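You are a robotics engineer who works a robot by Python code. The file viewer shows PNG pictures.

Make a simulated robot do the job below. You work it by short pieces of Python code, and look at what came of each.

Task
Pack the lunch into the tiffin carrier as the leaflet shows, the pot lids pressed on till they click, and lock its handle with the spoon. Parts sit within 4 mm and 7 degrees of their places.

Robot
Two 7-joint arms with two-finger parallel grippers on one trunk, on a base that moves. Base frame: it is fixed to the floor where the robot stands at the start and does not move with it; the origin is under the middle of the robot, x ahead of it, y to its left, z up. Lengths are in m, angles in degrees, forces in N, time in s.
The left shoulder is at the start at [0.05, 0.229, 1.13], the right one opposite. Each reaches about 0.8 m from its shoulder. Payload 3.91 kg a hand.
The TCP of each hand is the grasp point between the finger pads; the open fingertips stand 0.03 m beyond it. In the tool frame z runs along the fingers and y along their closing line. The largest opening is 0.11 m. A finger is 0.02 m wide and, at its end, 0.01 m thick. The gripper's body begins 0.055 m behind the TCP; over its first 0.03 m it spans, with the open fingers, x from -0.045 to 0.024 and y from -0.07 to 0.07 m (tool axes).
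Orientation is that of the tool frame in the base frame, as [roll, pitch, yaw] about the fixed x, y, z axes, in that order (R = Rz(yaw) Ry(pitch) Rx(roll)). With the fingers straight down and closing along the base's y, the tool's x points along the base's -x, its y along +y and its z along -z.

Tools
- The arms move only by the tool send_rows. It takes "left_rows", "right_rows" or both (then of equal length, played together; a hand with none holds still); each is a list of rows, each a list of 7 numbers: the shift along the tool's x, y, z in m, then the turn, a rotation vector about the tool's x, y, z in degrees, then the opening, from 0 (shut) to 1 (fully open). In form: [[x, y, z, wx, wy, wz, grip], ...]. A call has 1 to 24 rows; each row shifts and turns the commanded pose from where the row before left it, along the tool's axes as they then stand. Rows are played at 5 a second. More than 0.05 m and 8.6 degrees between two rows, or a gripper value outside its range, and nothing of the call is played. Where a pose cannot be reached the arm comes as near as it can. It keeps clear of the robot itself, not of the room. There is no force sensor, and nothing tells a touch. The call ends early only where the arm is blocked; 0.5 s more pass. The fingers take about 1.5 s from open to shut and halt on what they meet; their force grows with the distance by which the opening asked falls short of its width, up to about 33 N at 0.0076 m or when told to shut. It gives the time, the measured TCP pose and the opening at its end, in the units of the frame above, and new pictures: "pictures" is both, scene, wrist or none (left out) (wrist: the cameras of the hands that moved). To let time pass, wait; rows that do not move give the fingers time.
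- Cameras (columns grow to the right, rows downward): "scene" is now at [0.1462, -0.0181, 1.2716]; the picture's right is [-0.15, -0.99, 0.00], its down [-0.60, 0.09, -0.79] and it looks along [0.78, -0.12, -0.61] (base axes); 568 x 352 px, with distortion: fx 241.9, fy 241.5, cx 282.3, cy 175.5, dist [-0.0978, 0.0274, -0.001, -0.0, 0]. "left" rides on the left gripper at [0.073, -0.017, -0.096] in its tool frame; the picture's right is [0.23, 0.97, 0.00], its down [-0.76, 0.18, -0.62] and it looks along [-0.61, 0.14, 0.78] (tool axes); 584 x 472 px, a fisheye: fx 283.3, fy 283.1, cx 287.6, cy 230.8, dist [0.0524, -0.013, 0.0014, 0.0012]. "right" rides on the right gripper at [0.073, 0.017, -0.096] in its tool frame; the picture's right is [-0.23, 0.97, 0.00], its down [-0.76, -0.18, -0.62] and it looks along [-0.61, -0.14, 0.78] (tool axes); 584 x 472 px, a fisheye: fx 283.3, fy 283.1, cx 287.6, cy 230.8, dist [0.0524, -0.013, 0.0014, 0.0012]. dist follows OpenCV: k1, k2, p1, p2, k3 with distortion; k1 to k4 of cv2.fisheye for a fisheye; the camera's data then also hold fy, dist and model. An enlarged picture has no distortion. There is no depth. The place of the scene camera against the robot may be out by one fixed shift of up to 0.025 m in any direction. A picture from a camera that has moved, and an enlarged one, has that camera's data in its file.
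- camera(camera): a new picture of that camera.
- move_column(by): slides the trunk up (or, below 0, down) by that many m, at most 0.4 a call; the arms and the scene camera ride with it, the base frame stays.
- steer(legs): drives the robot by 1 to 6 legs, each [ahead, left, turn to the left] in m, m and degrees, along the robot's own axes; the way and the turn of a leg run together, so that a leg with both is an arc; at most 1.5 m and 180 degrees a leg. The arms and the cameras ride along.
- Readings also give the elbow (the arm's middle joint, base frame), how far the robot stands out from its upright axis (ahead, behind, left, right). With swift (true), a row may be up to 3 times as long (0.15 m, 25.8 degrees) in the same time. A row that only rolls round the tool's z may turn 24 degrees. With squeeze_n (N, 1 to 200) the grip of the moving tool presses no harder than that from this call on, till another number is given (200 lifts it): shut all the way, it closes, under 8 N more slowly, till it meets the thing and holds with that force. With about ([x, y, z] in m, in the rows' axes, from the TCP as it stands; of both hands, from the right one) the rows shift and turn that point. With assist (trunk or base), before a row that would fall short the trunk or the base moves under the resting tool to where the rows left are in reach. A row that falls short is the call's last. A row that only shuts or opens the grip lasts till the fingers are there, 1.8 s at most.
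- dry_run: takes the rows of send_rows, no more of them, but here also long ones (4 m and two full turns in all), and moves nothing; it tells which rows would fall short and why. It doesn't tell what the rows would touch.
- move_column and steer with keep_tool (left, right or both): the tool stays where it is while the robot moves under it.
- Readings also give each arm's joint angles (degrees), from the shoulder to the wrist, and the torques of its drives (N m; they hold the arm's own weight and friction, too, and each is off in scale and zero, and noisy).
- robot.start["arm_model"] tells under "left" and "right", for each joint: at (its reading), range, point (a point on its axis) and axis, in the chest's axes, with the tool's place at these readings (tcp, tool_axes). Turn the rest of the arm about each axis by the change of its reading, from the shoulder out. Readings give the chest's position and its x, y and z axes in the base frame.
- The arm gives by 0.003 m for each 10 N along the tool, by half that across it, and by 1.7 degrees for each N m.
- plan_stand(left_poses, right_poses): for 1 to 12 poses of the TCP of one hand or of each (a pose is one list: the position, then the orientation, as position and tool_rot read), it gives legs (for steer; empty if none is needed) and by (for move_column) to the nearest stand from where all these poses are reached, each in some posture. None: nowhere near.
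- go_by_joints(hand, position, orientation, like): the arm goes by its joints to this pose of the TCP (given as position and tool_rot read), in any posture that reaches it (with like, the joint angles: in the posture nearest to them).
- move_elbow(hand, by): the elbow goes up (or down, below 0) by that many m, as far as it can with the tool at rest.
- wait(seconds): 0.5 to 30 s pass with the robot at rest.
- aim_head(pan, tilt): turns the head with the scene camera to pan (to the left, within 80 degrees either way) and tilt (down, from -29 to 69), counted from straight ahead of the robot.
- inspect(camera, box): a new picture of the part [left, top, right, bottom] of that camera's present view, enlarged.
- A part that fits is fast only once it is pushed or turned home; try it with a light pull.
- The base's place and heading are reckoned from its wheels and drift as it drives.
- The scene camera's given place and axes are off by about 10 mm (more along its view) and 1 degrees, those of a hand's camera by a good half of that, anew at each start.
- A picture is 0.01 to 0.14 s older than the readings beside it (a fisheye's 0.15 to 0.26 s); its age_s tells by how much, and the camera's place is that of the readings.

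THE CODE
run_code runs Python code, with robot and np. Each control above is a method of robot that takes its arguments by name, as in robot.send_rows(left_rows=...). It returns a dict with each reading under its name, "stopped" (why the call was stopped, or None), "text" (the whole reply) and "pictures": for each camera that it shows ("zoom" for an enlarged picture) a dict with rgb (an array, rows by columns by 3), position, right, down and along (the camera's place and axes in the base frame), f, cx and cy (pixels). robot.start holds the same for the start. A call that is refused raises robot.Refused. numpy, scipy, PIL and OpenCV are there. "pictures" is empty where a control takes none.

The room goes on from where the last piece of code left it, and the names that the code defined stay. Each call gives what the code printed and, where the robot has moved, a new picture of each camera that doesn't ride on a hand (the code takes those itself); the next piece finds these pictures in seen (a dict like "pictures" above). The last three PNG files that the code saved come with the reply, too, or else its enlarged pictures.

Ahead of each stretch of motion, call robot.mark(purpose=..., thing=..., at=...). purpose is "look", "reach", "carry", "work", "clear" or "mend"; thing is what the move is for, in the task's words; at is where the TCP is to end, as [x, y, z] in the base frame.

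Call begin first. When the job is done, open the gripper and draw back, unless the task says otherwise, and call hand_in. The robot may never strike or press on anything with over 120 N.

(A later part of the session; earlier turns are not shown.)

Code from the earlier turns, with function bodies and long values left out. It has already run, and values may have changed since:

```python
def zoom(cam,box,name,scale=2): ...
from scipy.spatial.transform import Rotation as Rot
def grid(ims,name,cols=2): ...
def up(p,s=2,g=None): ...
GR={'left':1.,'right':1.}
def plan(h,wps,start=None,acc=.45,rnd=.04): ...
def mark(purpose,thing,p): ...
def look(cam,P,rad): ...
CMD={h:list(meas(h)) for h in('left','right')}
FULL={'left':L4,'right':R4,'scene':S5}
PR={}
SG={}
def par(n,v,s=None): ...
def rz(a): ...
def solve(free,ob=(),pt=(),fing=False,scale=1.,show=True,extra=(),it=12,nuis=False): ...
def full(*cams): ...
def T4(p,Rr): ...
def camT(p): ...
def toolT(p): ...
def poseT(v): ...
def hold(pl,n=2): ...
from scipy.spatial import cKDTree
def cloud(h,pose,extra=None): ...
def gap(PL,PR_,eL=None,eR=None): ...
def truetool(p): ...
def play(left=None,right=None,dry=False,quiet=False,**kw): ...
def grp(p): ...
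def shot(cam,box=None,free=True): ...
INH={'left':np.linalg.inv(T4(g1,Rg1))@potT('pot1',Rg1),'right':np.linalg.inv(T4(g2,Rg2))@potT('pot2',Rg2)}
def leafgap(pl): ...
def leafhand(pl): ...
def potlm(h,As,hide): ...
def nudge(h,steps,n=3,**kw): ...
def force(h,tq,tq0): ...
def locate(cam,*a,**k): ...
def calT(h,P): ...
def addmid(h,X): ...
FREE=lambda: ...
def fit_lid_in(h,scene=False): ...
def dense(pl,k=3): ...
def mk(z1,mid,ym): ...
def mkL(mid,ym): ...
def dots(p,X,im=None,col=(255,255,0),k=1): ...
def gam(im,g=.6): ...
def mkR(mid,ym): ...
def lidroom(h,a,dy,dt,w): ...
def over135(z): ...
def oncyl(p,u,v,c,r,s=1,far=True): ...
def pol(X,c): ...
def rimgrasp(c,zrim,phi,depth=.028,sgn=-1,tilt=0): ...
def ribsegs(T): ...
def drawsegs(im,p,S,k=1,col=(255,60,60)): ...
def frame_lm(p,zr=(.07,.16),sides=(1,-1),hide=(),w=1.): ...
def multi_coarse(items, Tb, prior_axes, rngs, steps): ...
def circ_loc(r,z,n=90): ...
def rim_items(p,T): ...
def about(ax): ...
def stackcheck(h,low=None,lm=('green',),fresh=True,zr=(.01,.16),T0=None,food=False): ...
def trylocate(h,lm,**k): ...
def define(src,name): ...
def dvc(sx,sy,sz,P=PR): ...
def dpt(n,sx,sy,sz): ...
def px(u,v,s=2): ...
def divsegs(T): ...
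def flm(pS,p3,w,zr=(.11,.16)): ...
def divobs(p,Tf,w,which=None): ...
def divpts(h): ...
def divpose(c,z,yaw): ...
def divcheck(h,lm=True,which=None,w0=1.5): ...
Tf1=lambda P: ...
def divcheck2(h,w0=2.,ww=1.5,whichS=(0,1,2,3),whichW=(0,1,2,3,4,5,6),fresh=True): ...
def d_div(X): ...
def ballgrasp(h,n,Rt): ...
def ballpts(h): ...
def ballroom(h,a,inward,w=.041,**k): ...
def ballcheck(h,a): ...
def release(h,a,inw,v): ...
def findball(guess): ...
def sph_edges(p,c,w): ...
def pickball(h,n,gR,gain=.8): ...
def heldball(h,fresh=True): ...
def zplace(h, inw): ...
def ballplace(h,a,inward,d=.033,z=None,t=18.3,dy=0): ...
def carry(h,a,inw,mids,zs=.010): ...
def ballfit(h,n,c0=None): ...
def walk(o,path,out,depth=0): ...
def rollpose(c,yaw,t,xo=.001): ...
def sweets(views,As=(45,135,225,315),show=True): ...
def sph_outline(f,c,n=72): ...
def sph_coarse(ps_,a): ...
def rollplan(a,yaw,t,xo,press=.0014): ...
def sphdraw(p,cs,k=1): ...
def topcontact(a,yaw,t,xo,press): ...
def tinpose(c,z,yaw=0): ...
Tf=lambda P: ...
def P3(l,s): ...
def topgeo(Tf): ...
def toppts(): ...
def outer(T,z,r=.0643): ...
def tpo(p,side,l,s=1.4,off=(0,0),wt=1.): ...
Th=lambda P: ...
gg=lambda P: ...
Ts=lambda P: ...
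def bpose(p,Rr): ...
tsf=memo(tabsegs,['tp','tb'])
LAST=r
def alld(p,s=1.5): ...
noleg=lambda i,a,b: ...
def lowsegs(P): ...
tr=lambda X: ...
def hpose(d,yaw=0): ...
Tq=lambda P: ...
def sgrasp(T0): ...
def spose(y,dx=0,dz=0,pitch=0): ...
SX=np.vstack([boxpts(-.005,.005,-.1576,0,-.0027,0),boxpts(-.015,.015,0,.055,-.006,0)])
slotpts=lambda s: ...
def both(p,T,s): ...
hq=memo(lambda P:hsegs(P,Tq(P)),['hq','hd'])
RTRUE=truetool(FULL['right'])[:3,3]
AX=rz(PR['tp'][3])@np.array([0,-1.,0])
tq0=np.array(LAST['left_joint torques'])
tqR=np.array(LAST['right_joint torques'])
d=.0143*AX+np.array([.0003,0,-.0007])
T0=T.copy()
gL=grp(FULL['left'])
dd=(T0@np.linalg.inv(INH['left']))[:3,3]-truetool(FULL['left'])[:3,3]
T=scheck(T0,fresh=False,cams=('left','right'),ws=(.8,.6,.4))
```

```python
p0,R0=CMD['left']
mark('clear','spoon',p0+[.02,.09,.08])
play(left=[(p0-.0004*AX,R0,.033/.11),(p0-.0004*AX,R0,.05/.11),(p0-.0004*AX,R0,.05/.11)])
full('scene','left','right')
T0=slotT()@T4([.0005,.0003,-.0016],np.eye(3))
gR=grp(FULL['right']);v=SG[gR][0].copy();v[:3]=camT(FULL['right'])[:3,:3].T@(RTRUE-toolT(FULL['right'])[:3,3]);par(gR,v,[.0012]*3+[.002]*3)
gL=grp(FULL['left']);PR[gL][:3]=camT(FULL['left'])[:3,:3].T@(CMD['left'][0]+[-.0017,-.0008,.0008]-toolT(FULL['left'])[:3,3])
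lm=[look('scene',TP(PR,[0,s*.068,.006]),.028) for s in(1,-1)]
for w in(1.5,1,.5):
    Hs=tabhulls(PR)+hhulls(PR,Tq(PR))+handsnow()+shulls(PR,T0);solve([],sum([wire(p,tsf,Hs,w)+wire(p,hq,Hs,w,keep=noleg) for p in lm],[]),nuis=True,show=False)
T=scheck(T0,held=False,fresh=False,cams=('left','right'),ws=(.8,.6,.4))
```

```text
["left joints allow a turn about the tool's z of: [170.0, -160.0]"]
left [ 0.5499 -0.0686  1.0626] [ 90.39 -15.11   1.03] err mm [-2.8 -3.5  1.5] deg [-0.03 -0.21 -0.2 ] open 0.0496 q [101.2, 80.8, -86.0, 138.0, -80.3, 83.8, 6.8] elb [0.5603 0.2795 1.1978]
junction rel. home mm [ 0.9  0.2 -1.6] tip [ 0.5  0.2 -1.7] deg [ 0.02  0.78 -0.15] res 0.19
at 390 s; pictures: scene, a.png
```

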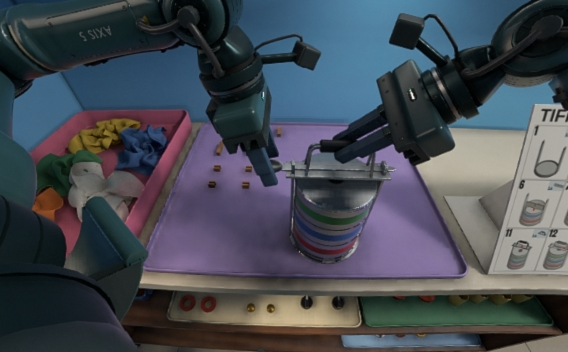

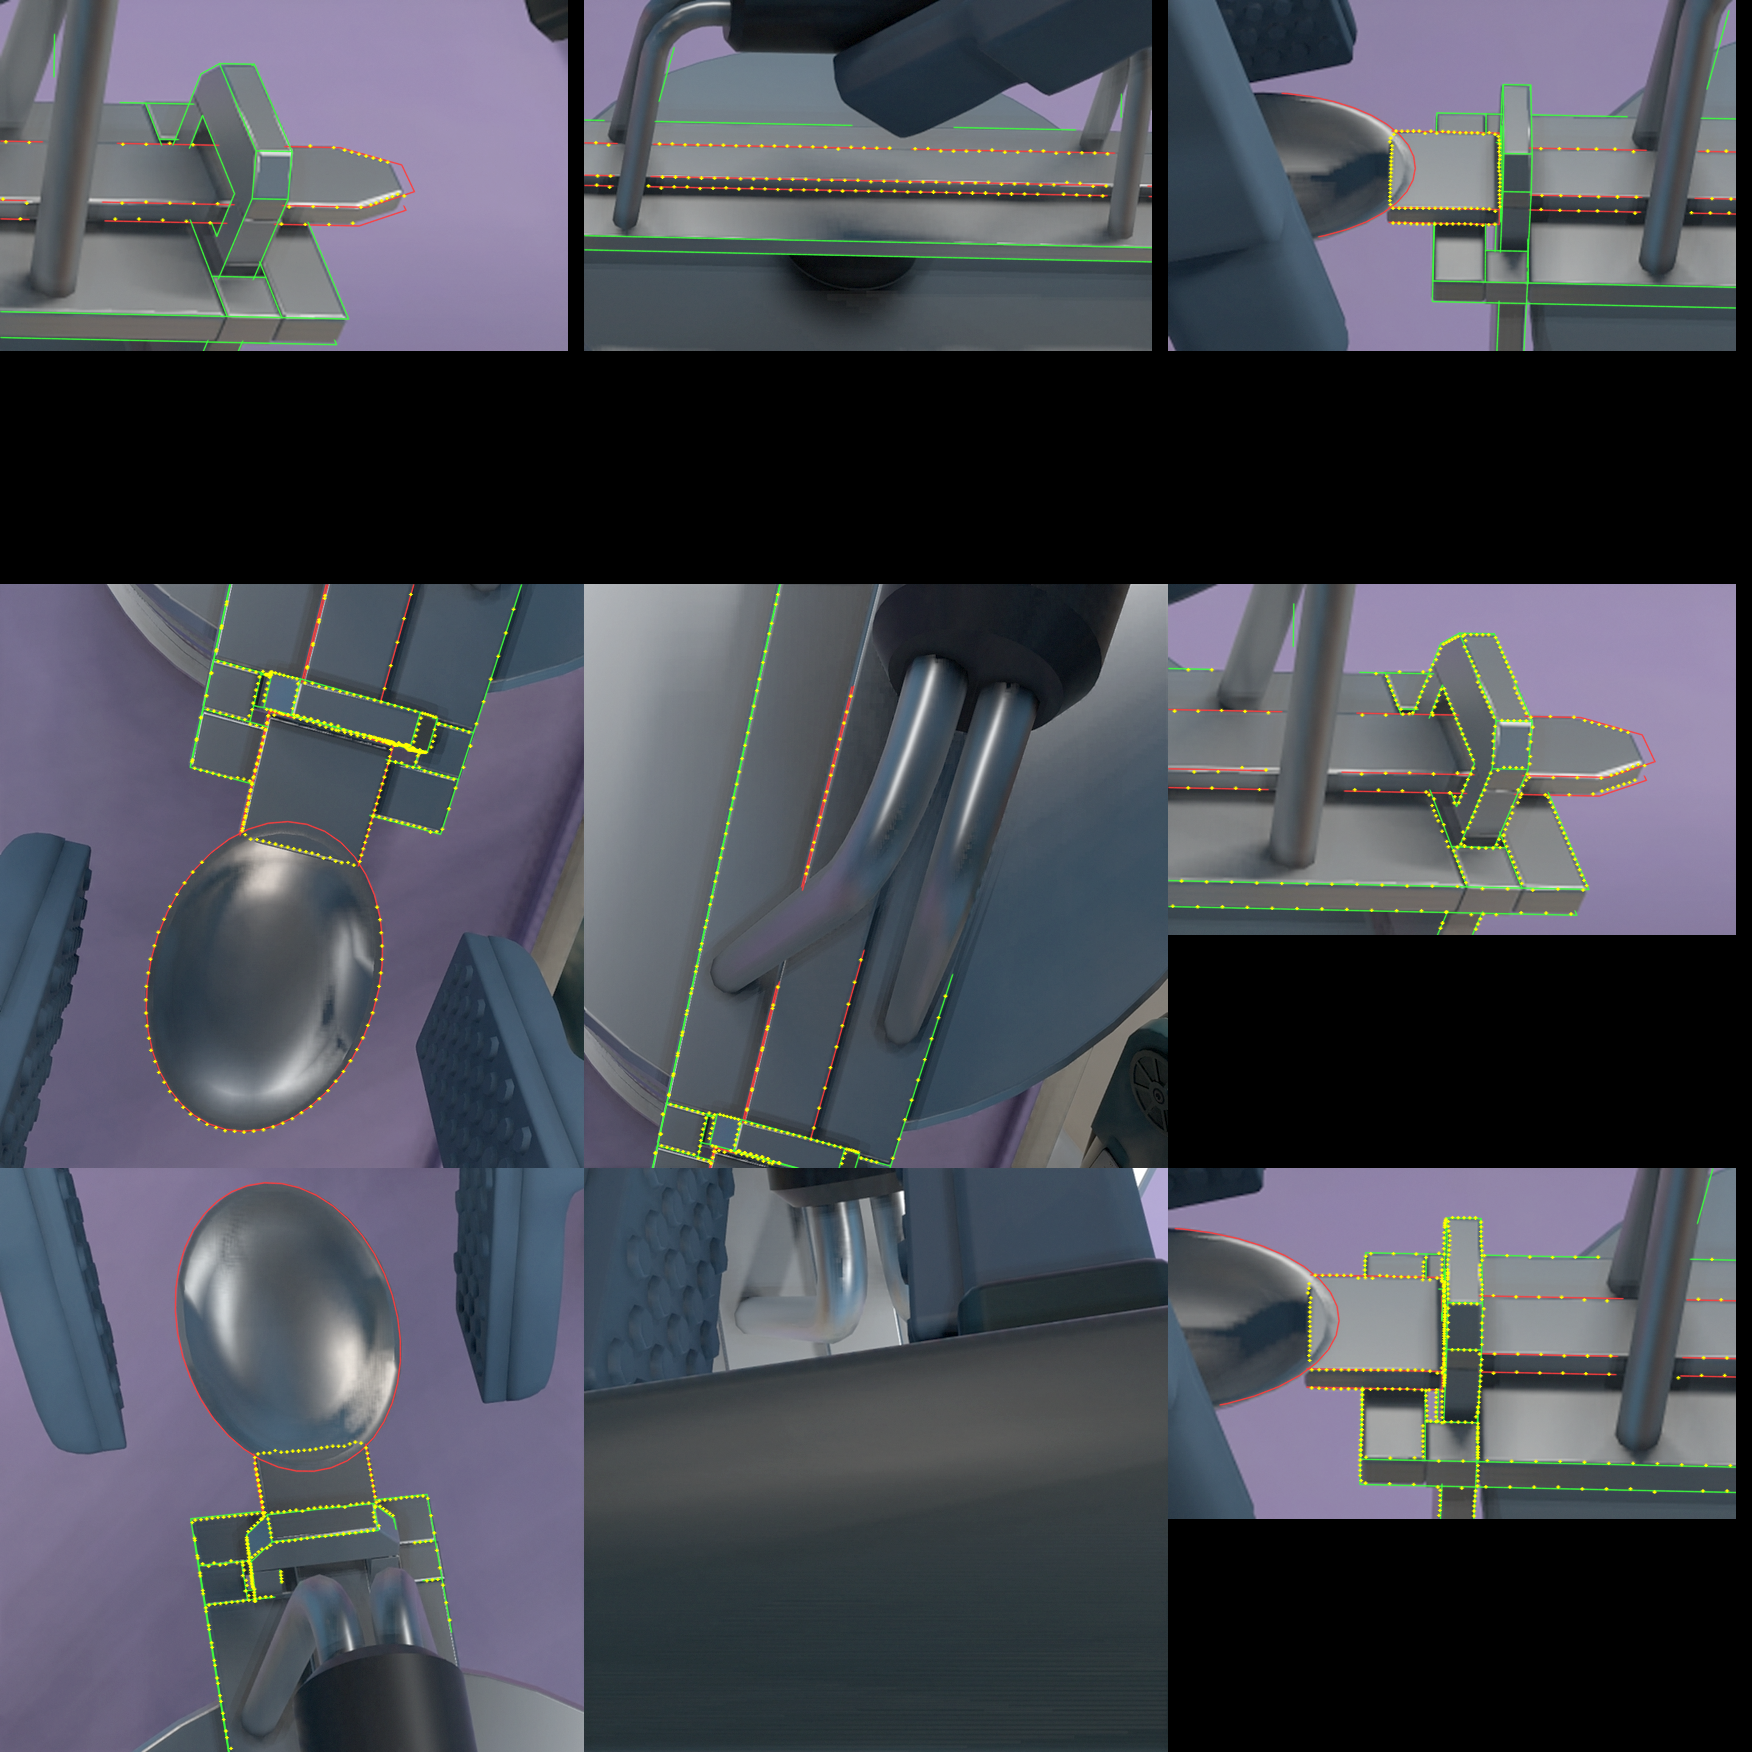

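```python
p0,R0=CMD['left'];q0,Q0=CMD['right']
plL=plan('left',[(p0-.03*R0[:,2],R0,.055,.08,.015),(p0+[.05,.10,.09],R0,.08,.15)])
_g=GR['right'];GR['right']=.045/.11
plR=plan('right',[(q0-.05*Q0[:,2],Q0,.05,.1,.02),(q0-.05*Q0[:,2]+[-.05,-.06,.04],Q0,.08,.15)]);GR['right']=_g
OBJ=cKDTree(np.vstack([app(Tq(PR),hpts()),app(T,SX)]))
print([int(1e3*OBJ.query(cloud('left',q))[0].min()) for q in plL],[int(1e3*OBJ.query(cloud('right',q))[0].min()) for q in plR],gap(plL,plR),leafhand(plR),leafgap(plR))
play(left=plL,right=plR,dry=True)
```

```text
[10, 19, 31, 50, 73, 96, 107] [13, 16, 24, 37, 58, 79, 88] [74, 92, 121, 166, 205, 243, 261] [185, 185, 185, 185, 185, 188, 189] [230, 232, 235, 241, 252, 263, 269]
every row is in reach
at 390 s; pictures: scene
```

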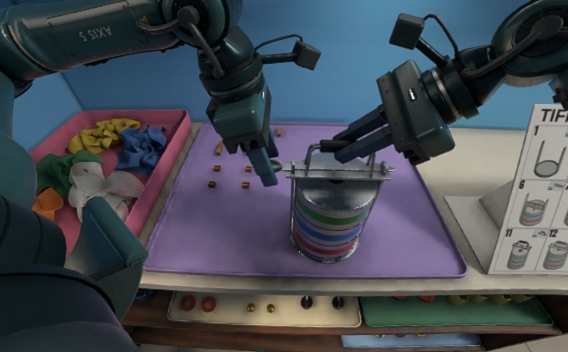

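```python
mark('clear','handle',plR[-1][0])
play(right=[(q0,Q0,.045/.11)],quiet=True,squeeze_n=200);print(LAST['right_opening'])
mark('clear','spoon',plL[-1][0])
play(left=hold(plL,2),right=hold(plR,2))
full('scene','left','right')
F1=look('scene',[.551,-.165,.975],.125);F2=look('scene',TP(PR,[0,.02,.015]),.085);F3=zoom('right',TP(PR,[0,.02,.0]),.11);F4=shot('scene',[488,200,568,280])
grid([up(F1,1.5,.7),up(F2,1.5,.7),up(F3,1.4,.7),up(F4,1.5,.8)],'a.png',2)
```

```text
["right joints allow a turn about the tool's z of: [300.0, -110.0]"]
0.0454
["left joints allow a turn about the tool's z of: [150.0, -180.0]", "right joints allow a turn about the tool's z of: [290.0, -110.0]"]
left [0.599  0.0321 1.1527] [ 90.39 -15.11   1.03] err mm [-3.7 -2.7  1.6] deg [-0.03 -0.21 -0.2 ] open 0.0804 q [108.7, 93.9, -73.8, 125.3, -66.3, 103.6, -13.8] elb [0.5104 0.3257 1.1873]
right [ 0.4851 -0.2804  1.1677] [-90.8  -42.96 -11.39] err mm [-2.2  4.3  0.3] deg [-0.08 -0.29 -0.19] open 0.0799 q [94.9, 24.4, -74.1, 93.5, -56.0, 73.2, -62.5] elb [ 0.1962 -0.5416  1.2113]
at 394 s; pictures: scene, a.png
```

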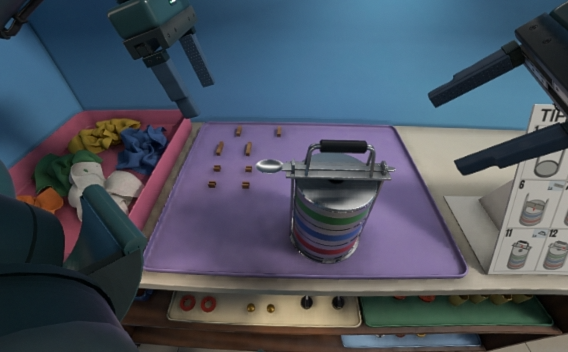

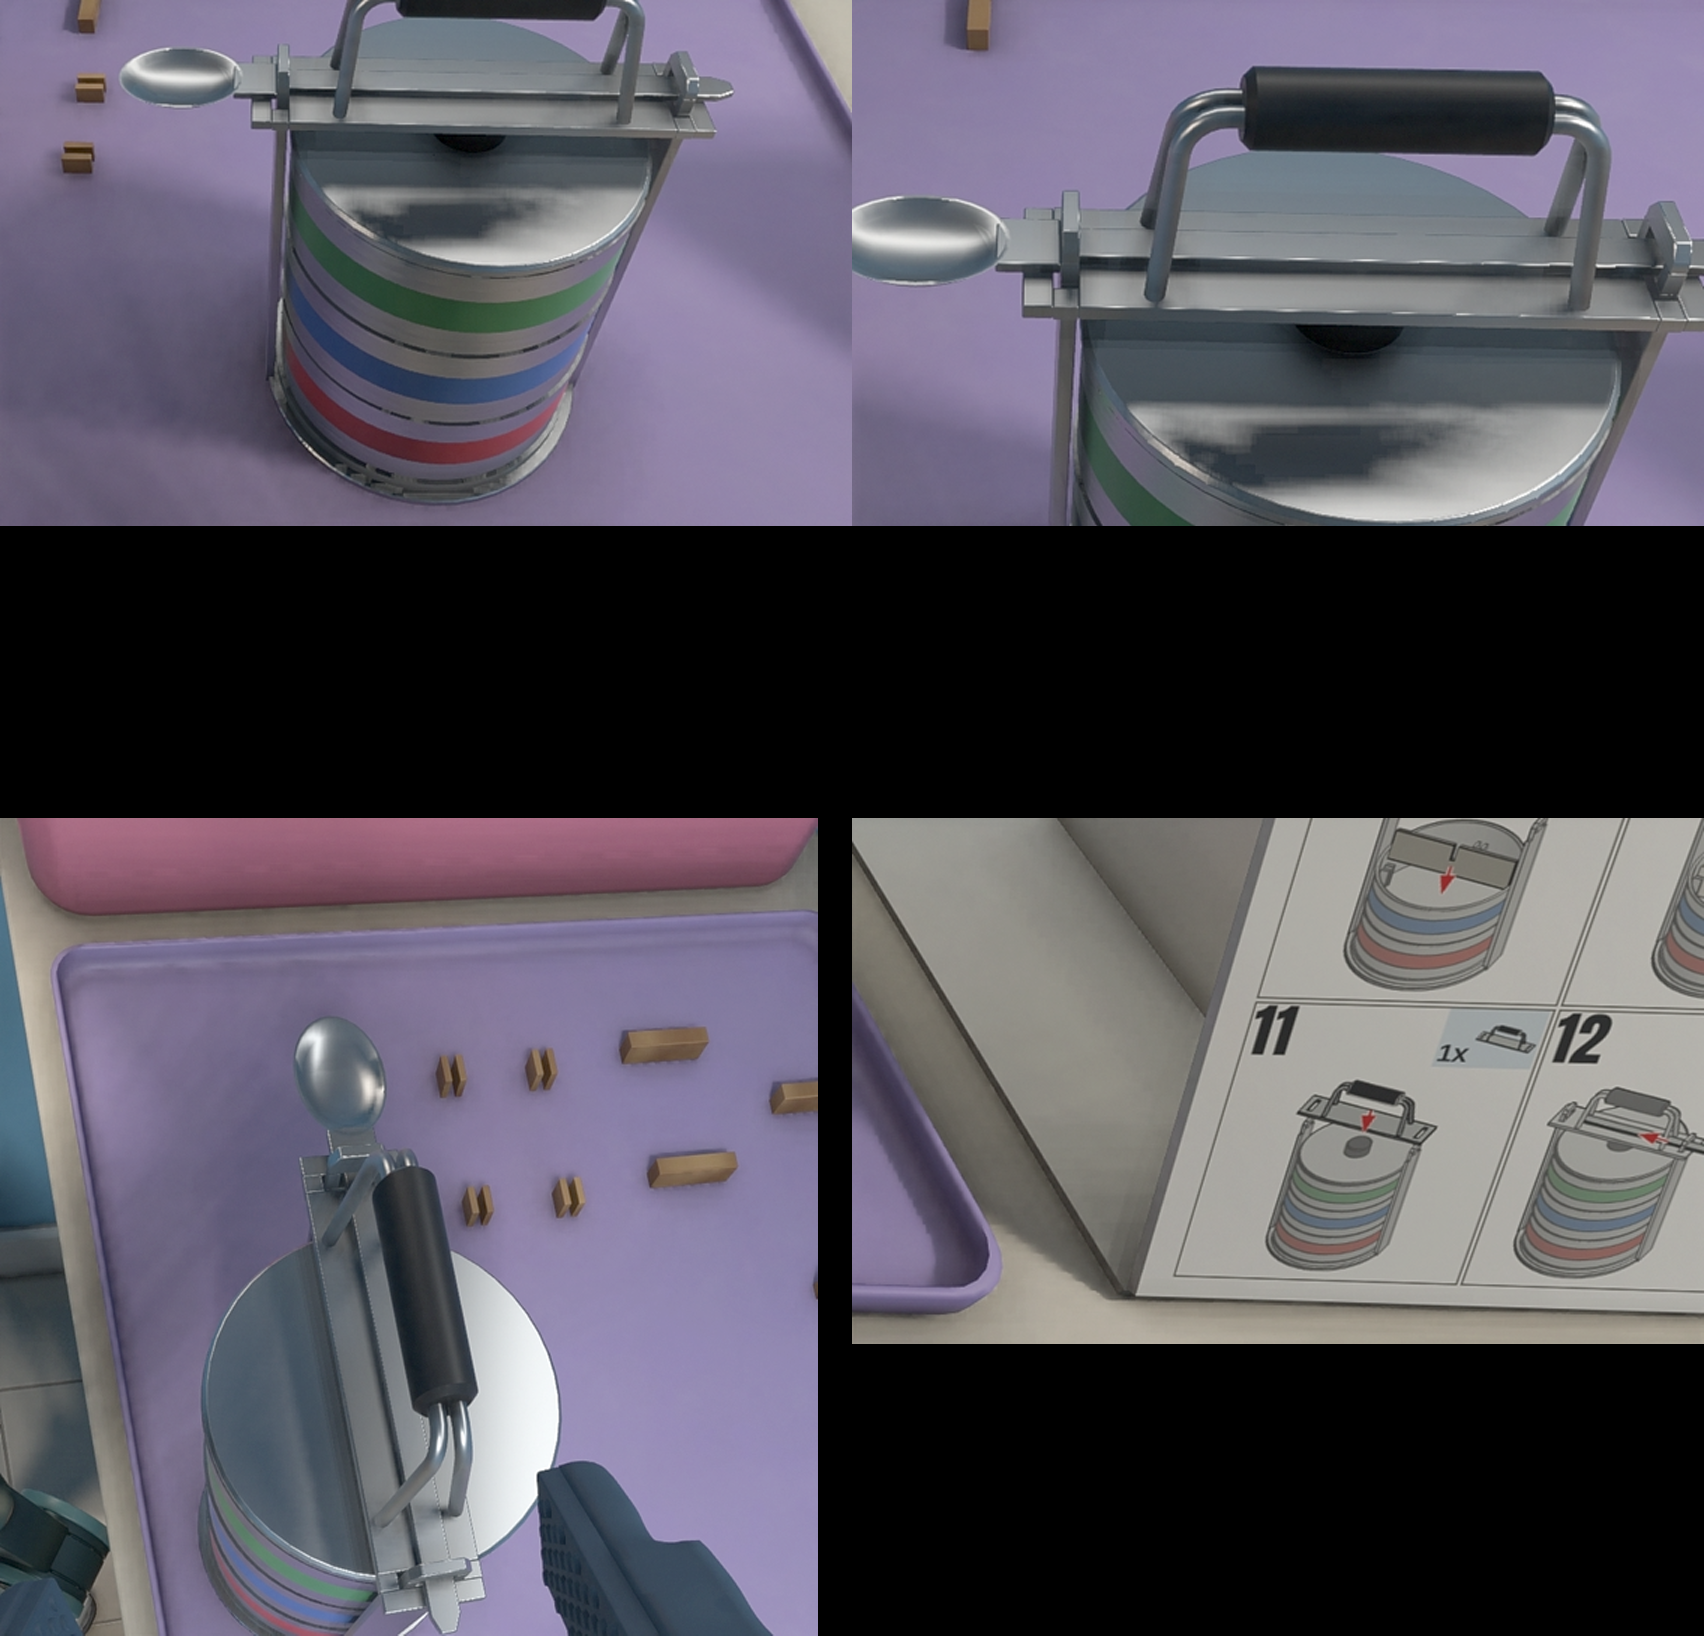

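```python
lm=[look('scene',TP(PR,[0,s*.068,.006]),.028) for s in(1,-1)]
gR=grp(FULL['right']);par(gR,camT(FULL['right'])[:3,:3].T@np.array([.0008,.0003,-.0005]).tolist()+[0,0,0] if False else np.r_[camT(FULL['right'])[:3,:3].T@np.array([.0008,.0003,-.0005]),0,0,0],[.002]*3+[.002]*3)
lr=[zoom('right',TP(PR,[0,s*.068,.006]),.03) for s in(1,-1)]
ssF=lambda P:ssegs2(P,poseT(P['sf']));par('sf',np.r_[T[:3,3],Rot.from_matrix(T[:3,:3]).as_rotvec()],[.001]*3+[.01]*3);ssM=memo(ssF,['sf','sp'])
for w in(2,1.5,1,.6,.4):
    Hs=tabhulls(PR)+hhulls(PR,Tq(PR))+handsnow()+shulls(PR,poseT(PR['sf']))
    ob=sum([wire(p,tsf,Hs,w)+wire(p,hq,Hs,w,keep=noleg)+(wire(p,ssM,Hs,w,minlen=.004) if w<1 else []) for p in lm+lr],[])
    solve(['hq','sf'] if w<1 else [],ob,nuis=True,show=False)
for nm,D in(('handle',np.linalg.inv(T4(TP(PR,[0,0,PR['hd'][2]]),rz(PR['tp'][3])))@Tq(PR)),('spoon',np.linalg.inv(slotT())@poseT(PR['sf']))):
    print(nm,np.round(1e3*D[:3,3],1),np.round(Rot.from_matrix(D[:3,:3]).as_euler('xyz',degrees=True),2))
grid([drawsegs(drawsegs(up(p,1.4,.7),p,vsegs(ssegs(PR,poseT(PR['sf'])),p,Hs),1.4),p,vsegs(tabsegs(PR)+hsegs(PR,Tq(PR)),p,Hs),1.4,(60,255,60)) for p in lm+lr],'a.png',2)
```

```text
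handle [-0.4  0.9  0.3] [ 0.08 -0.08 -0.19]
spoon [ 0.7  0.2 -1.5] [ 0.1   0.86 -0.03]
at 394 s; pictures: a.png
```

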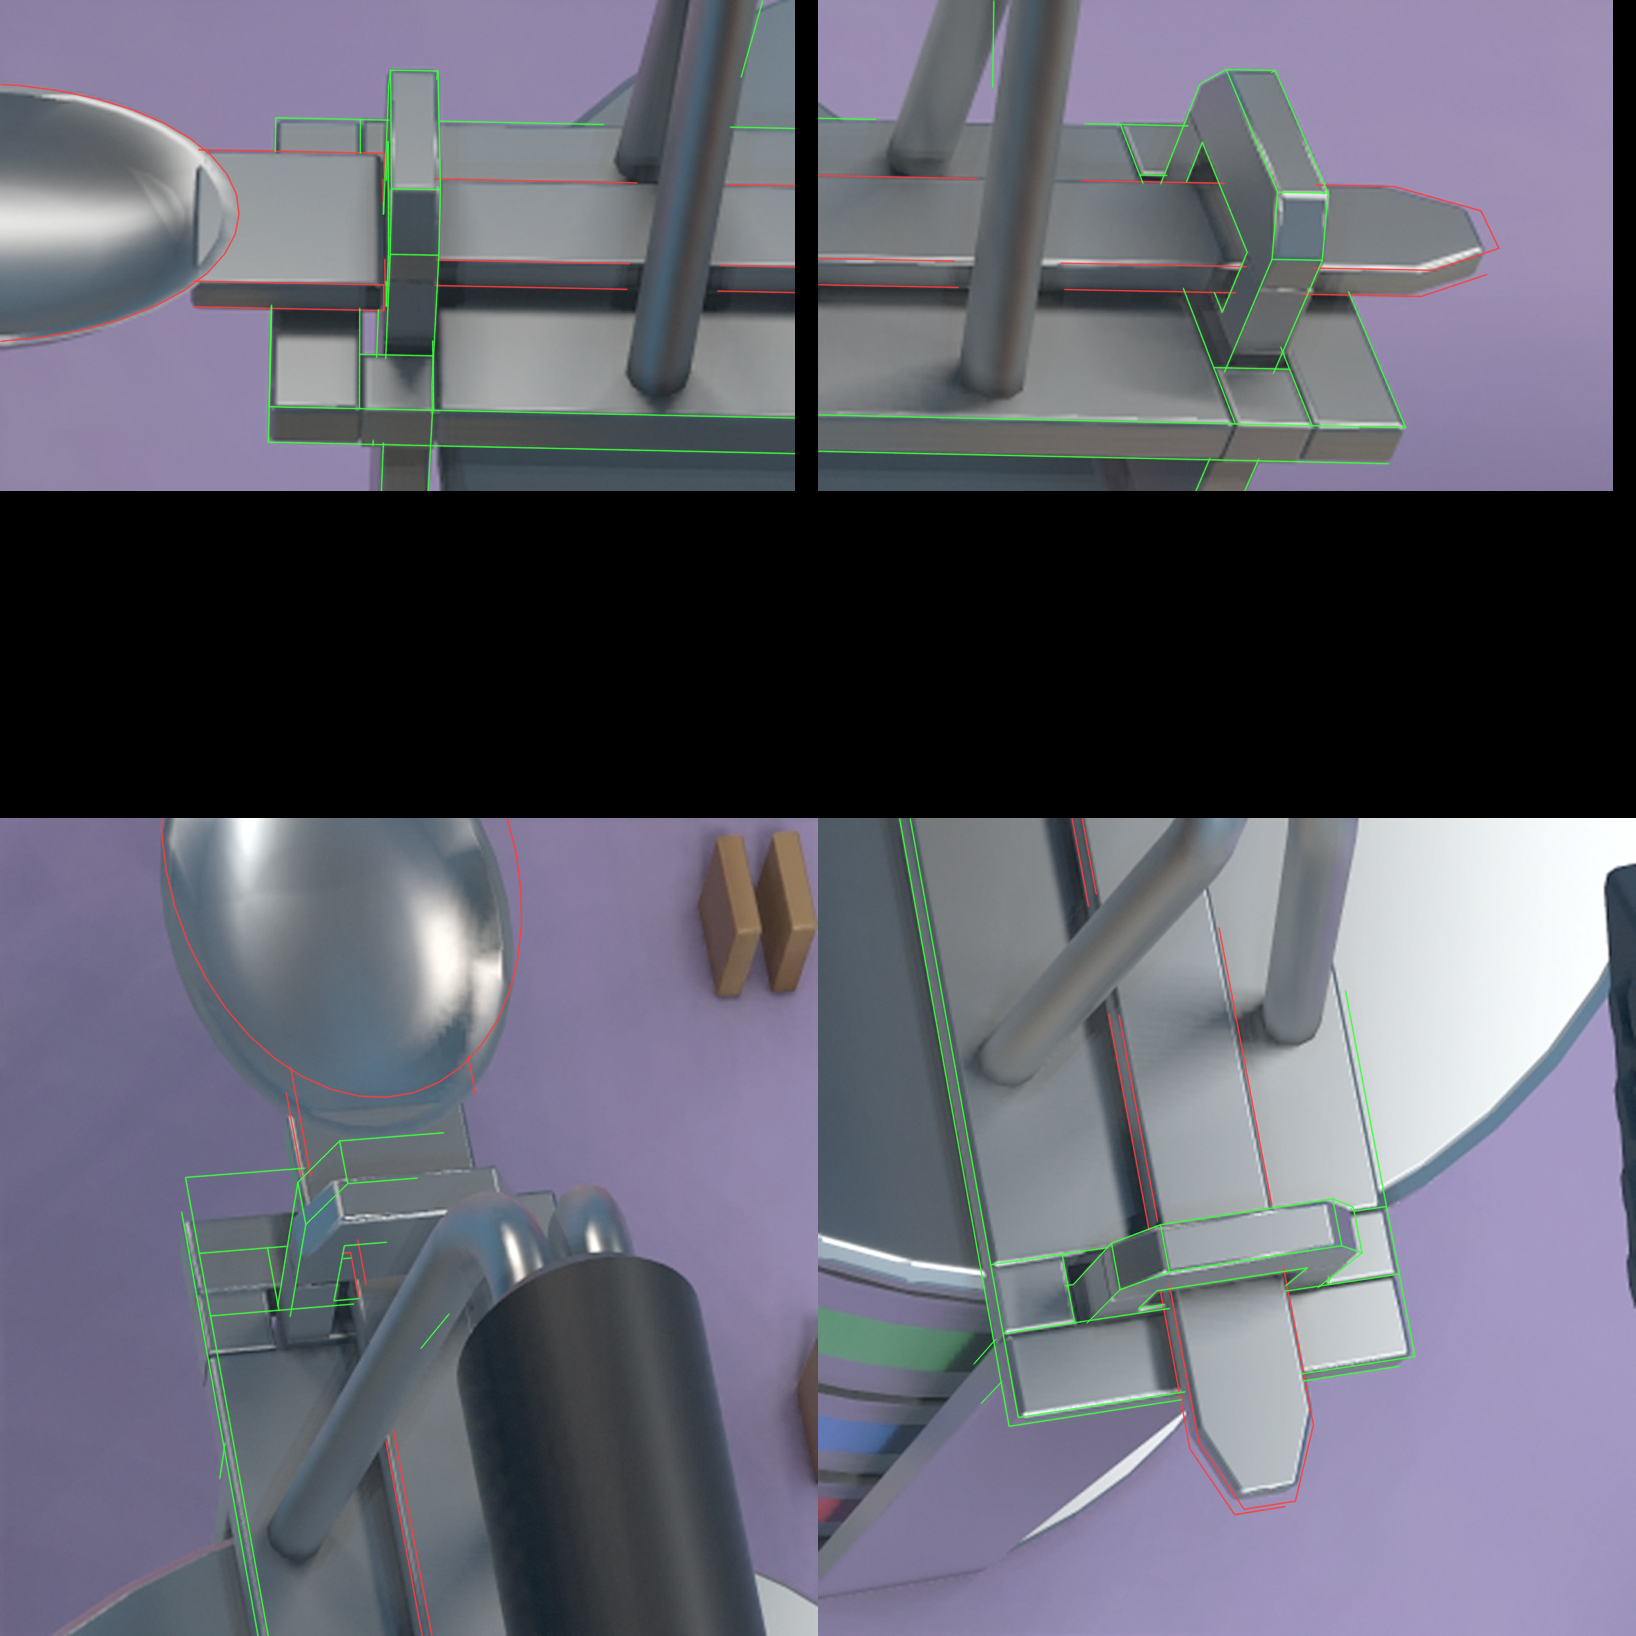

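Request:
hand_in()

```text
Handed in.
```

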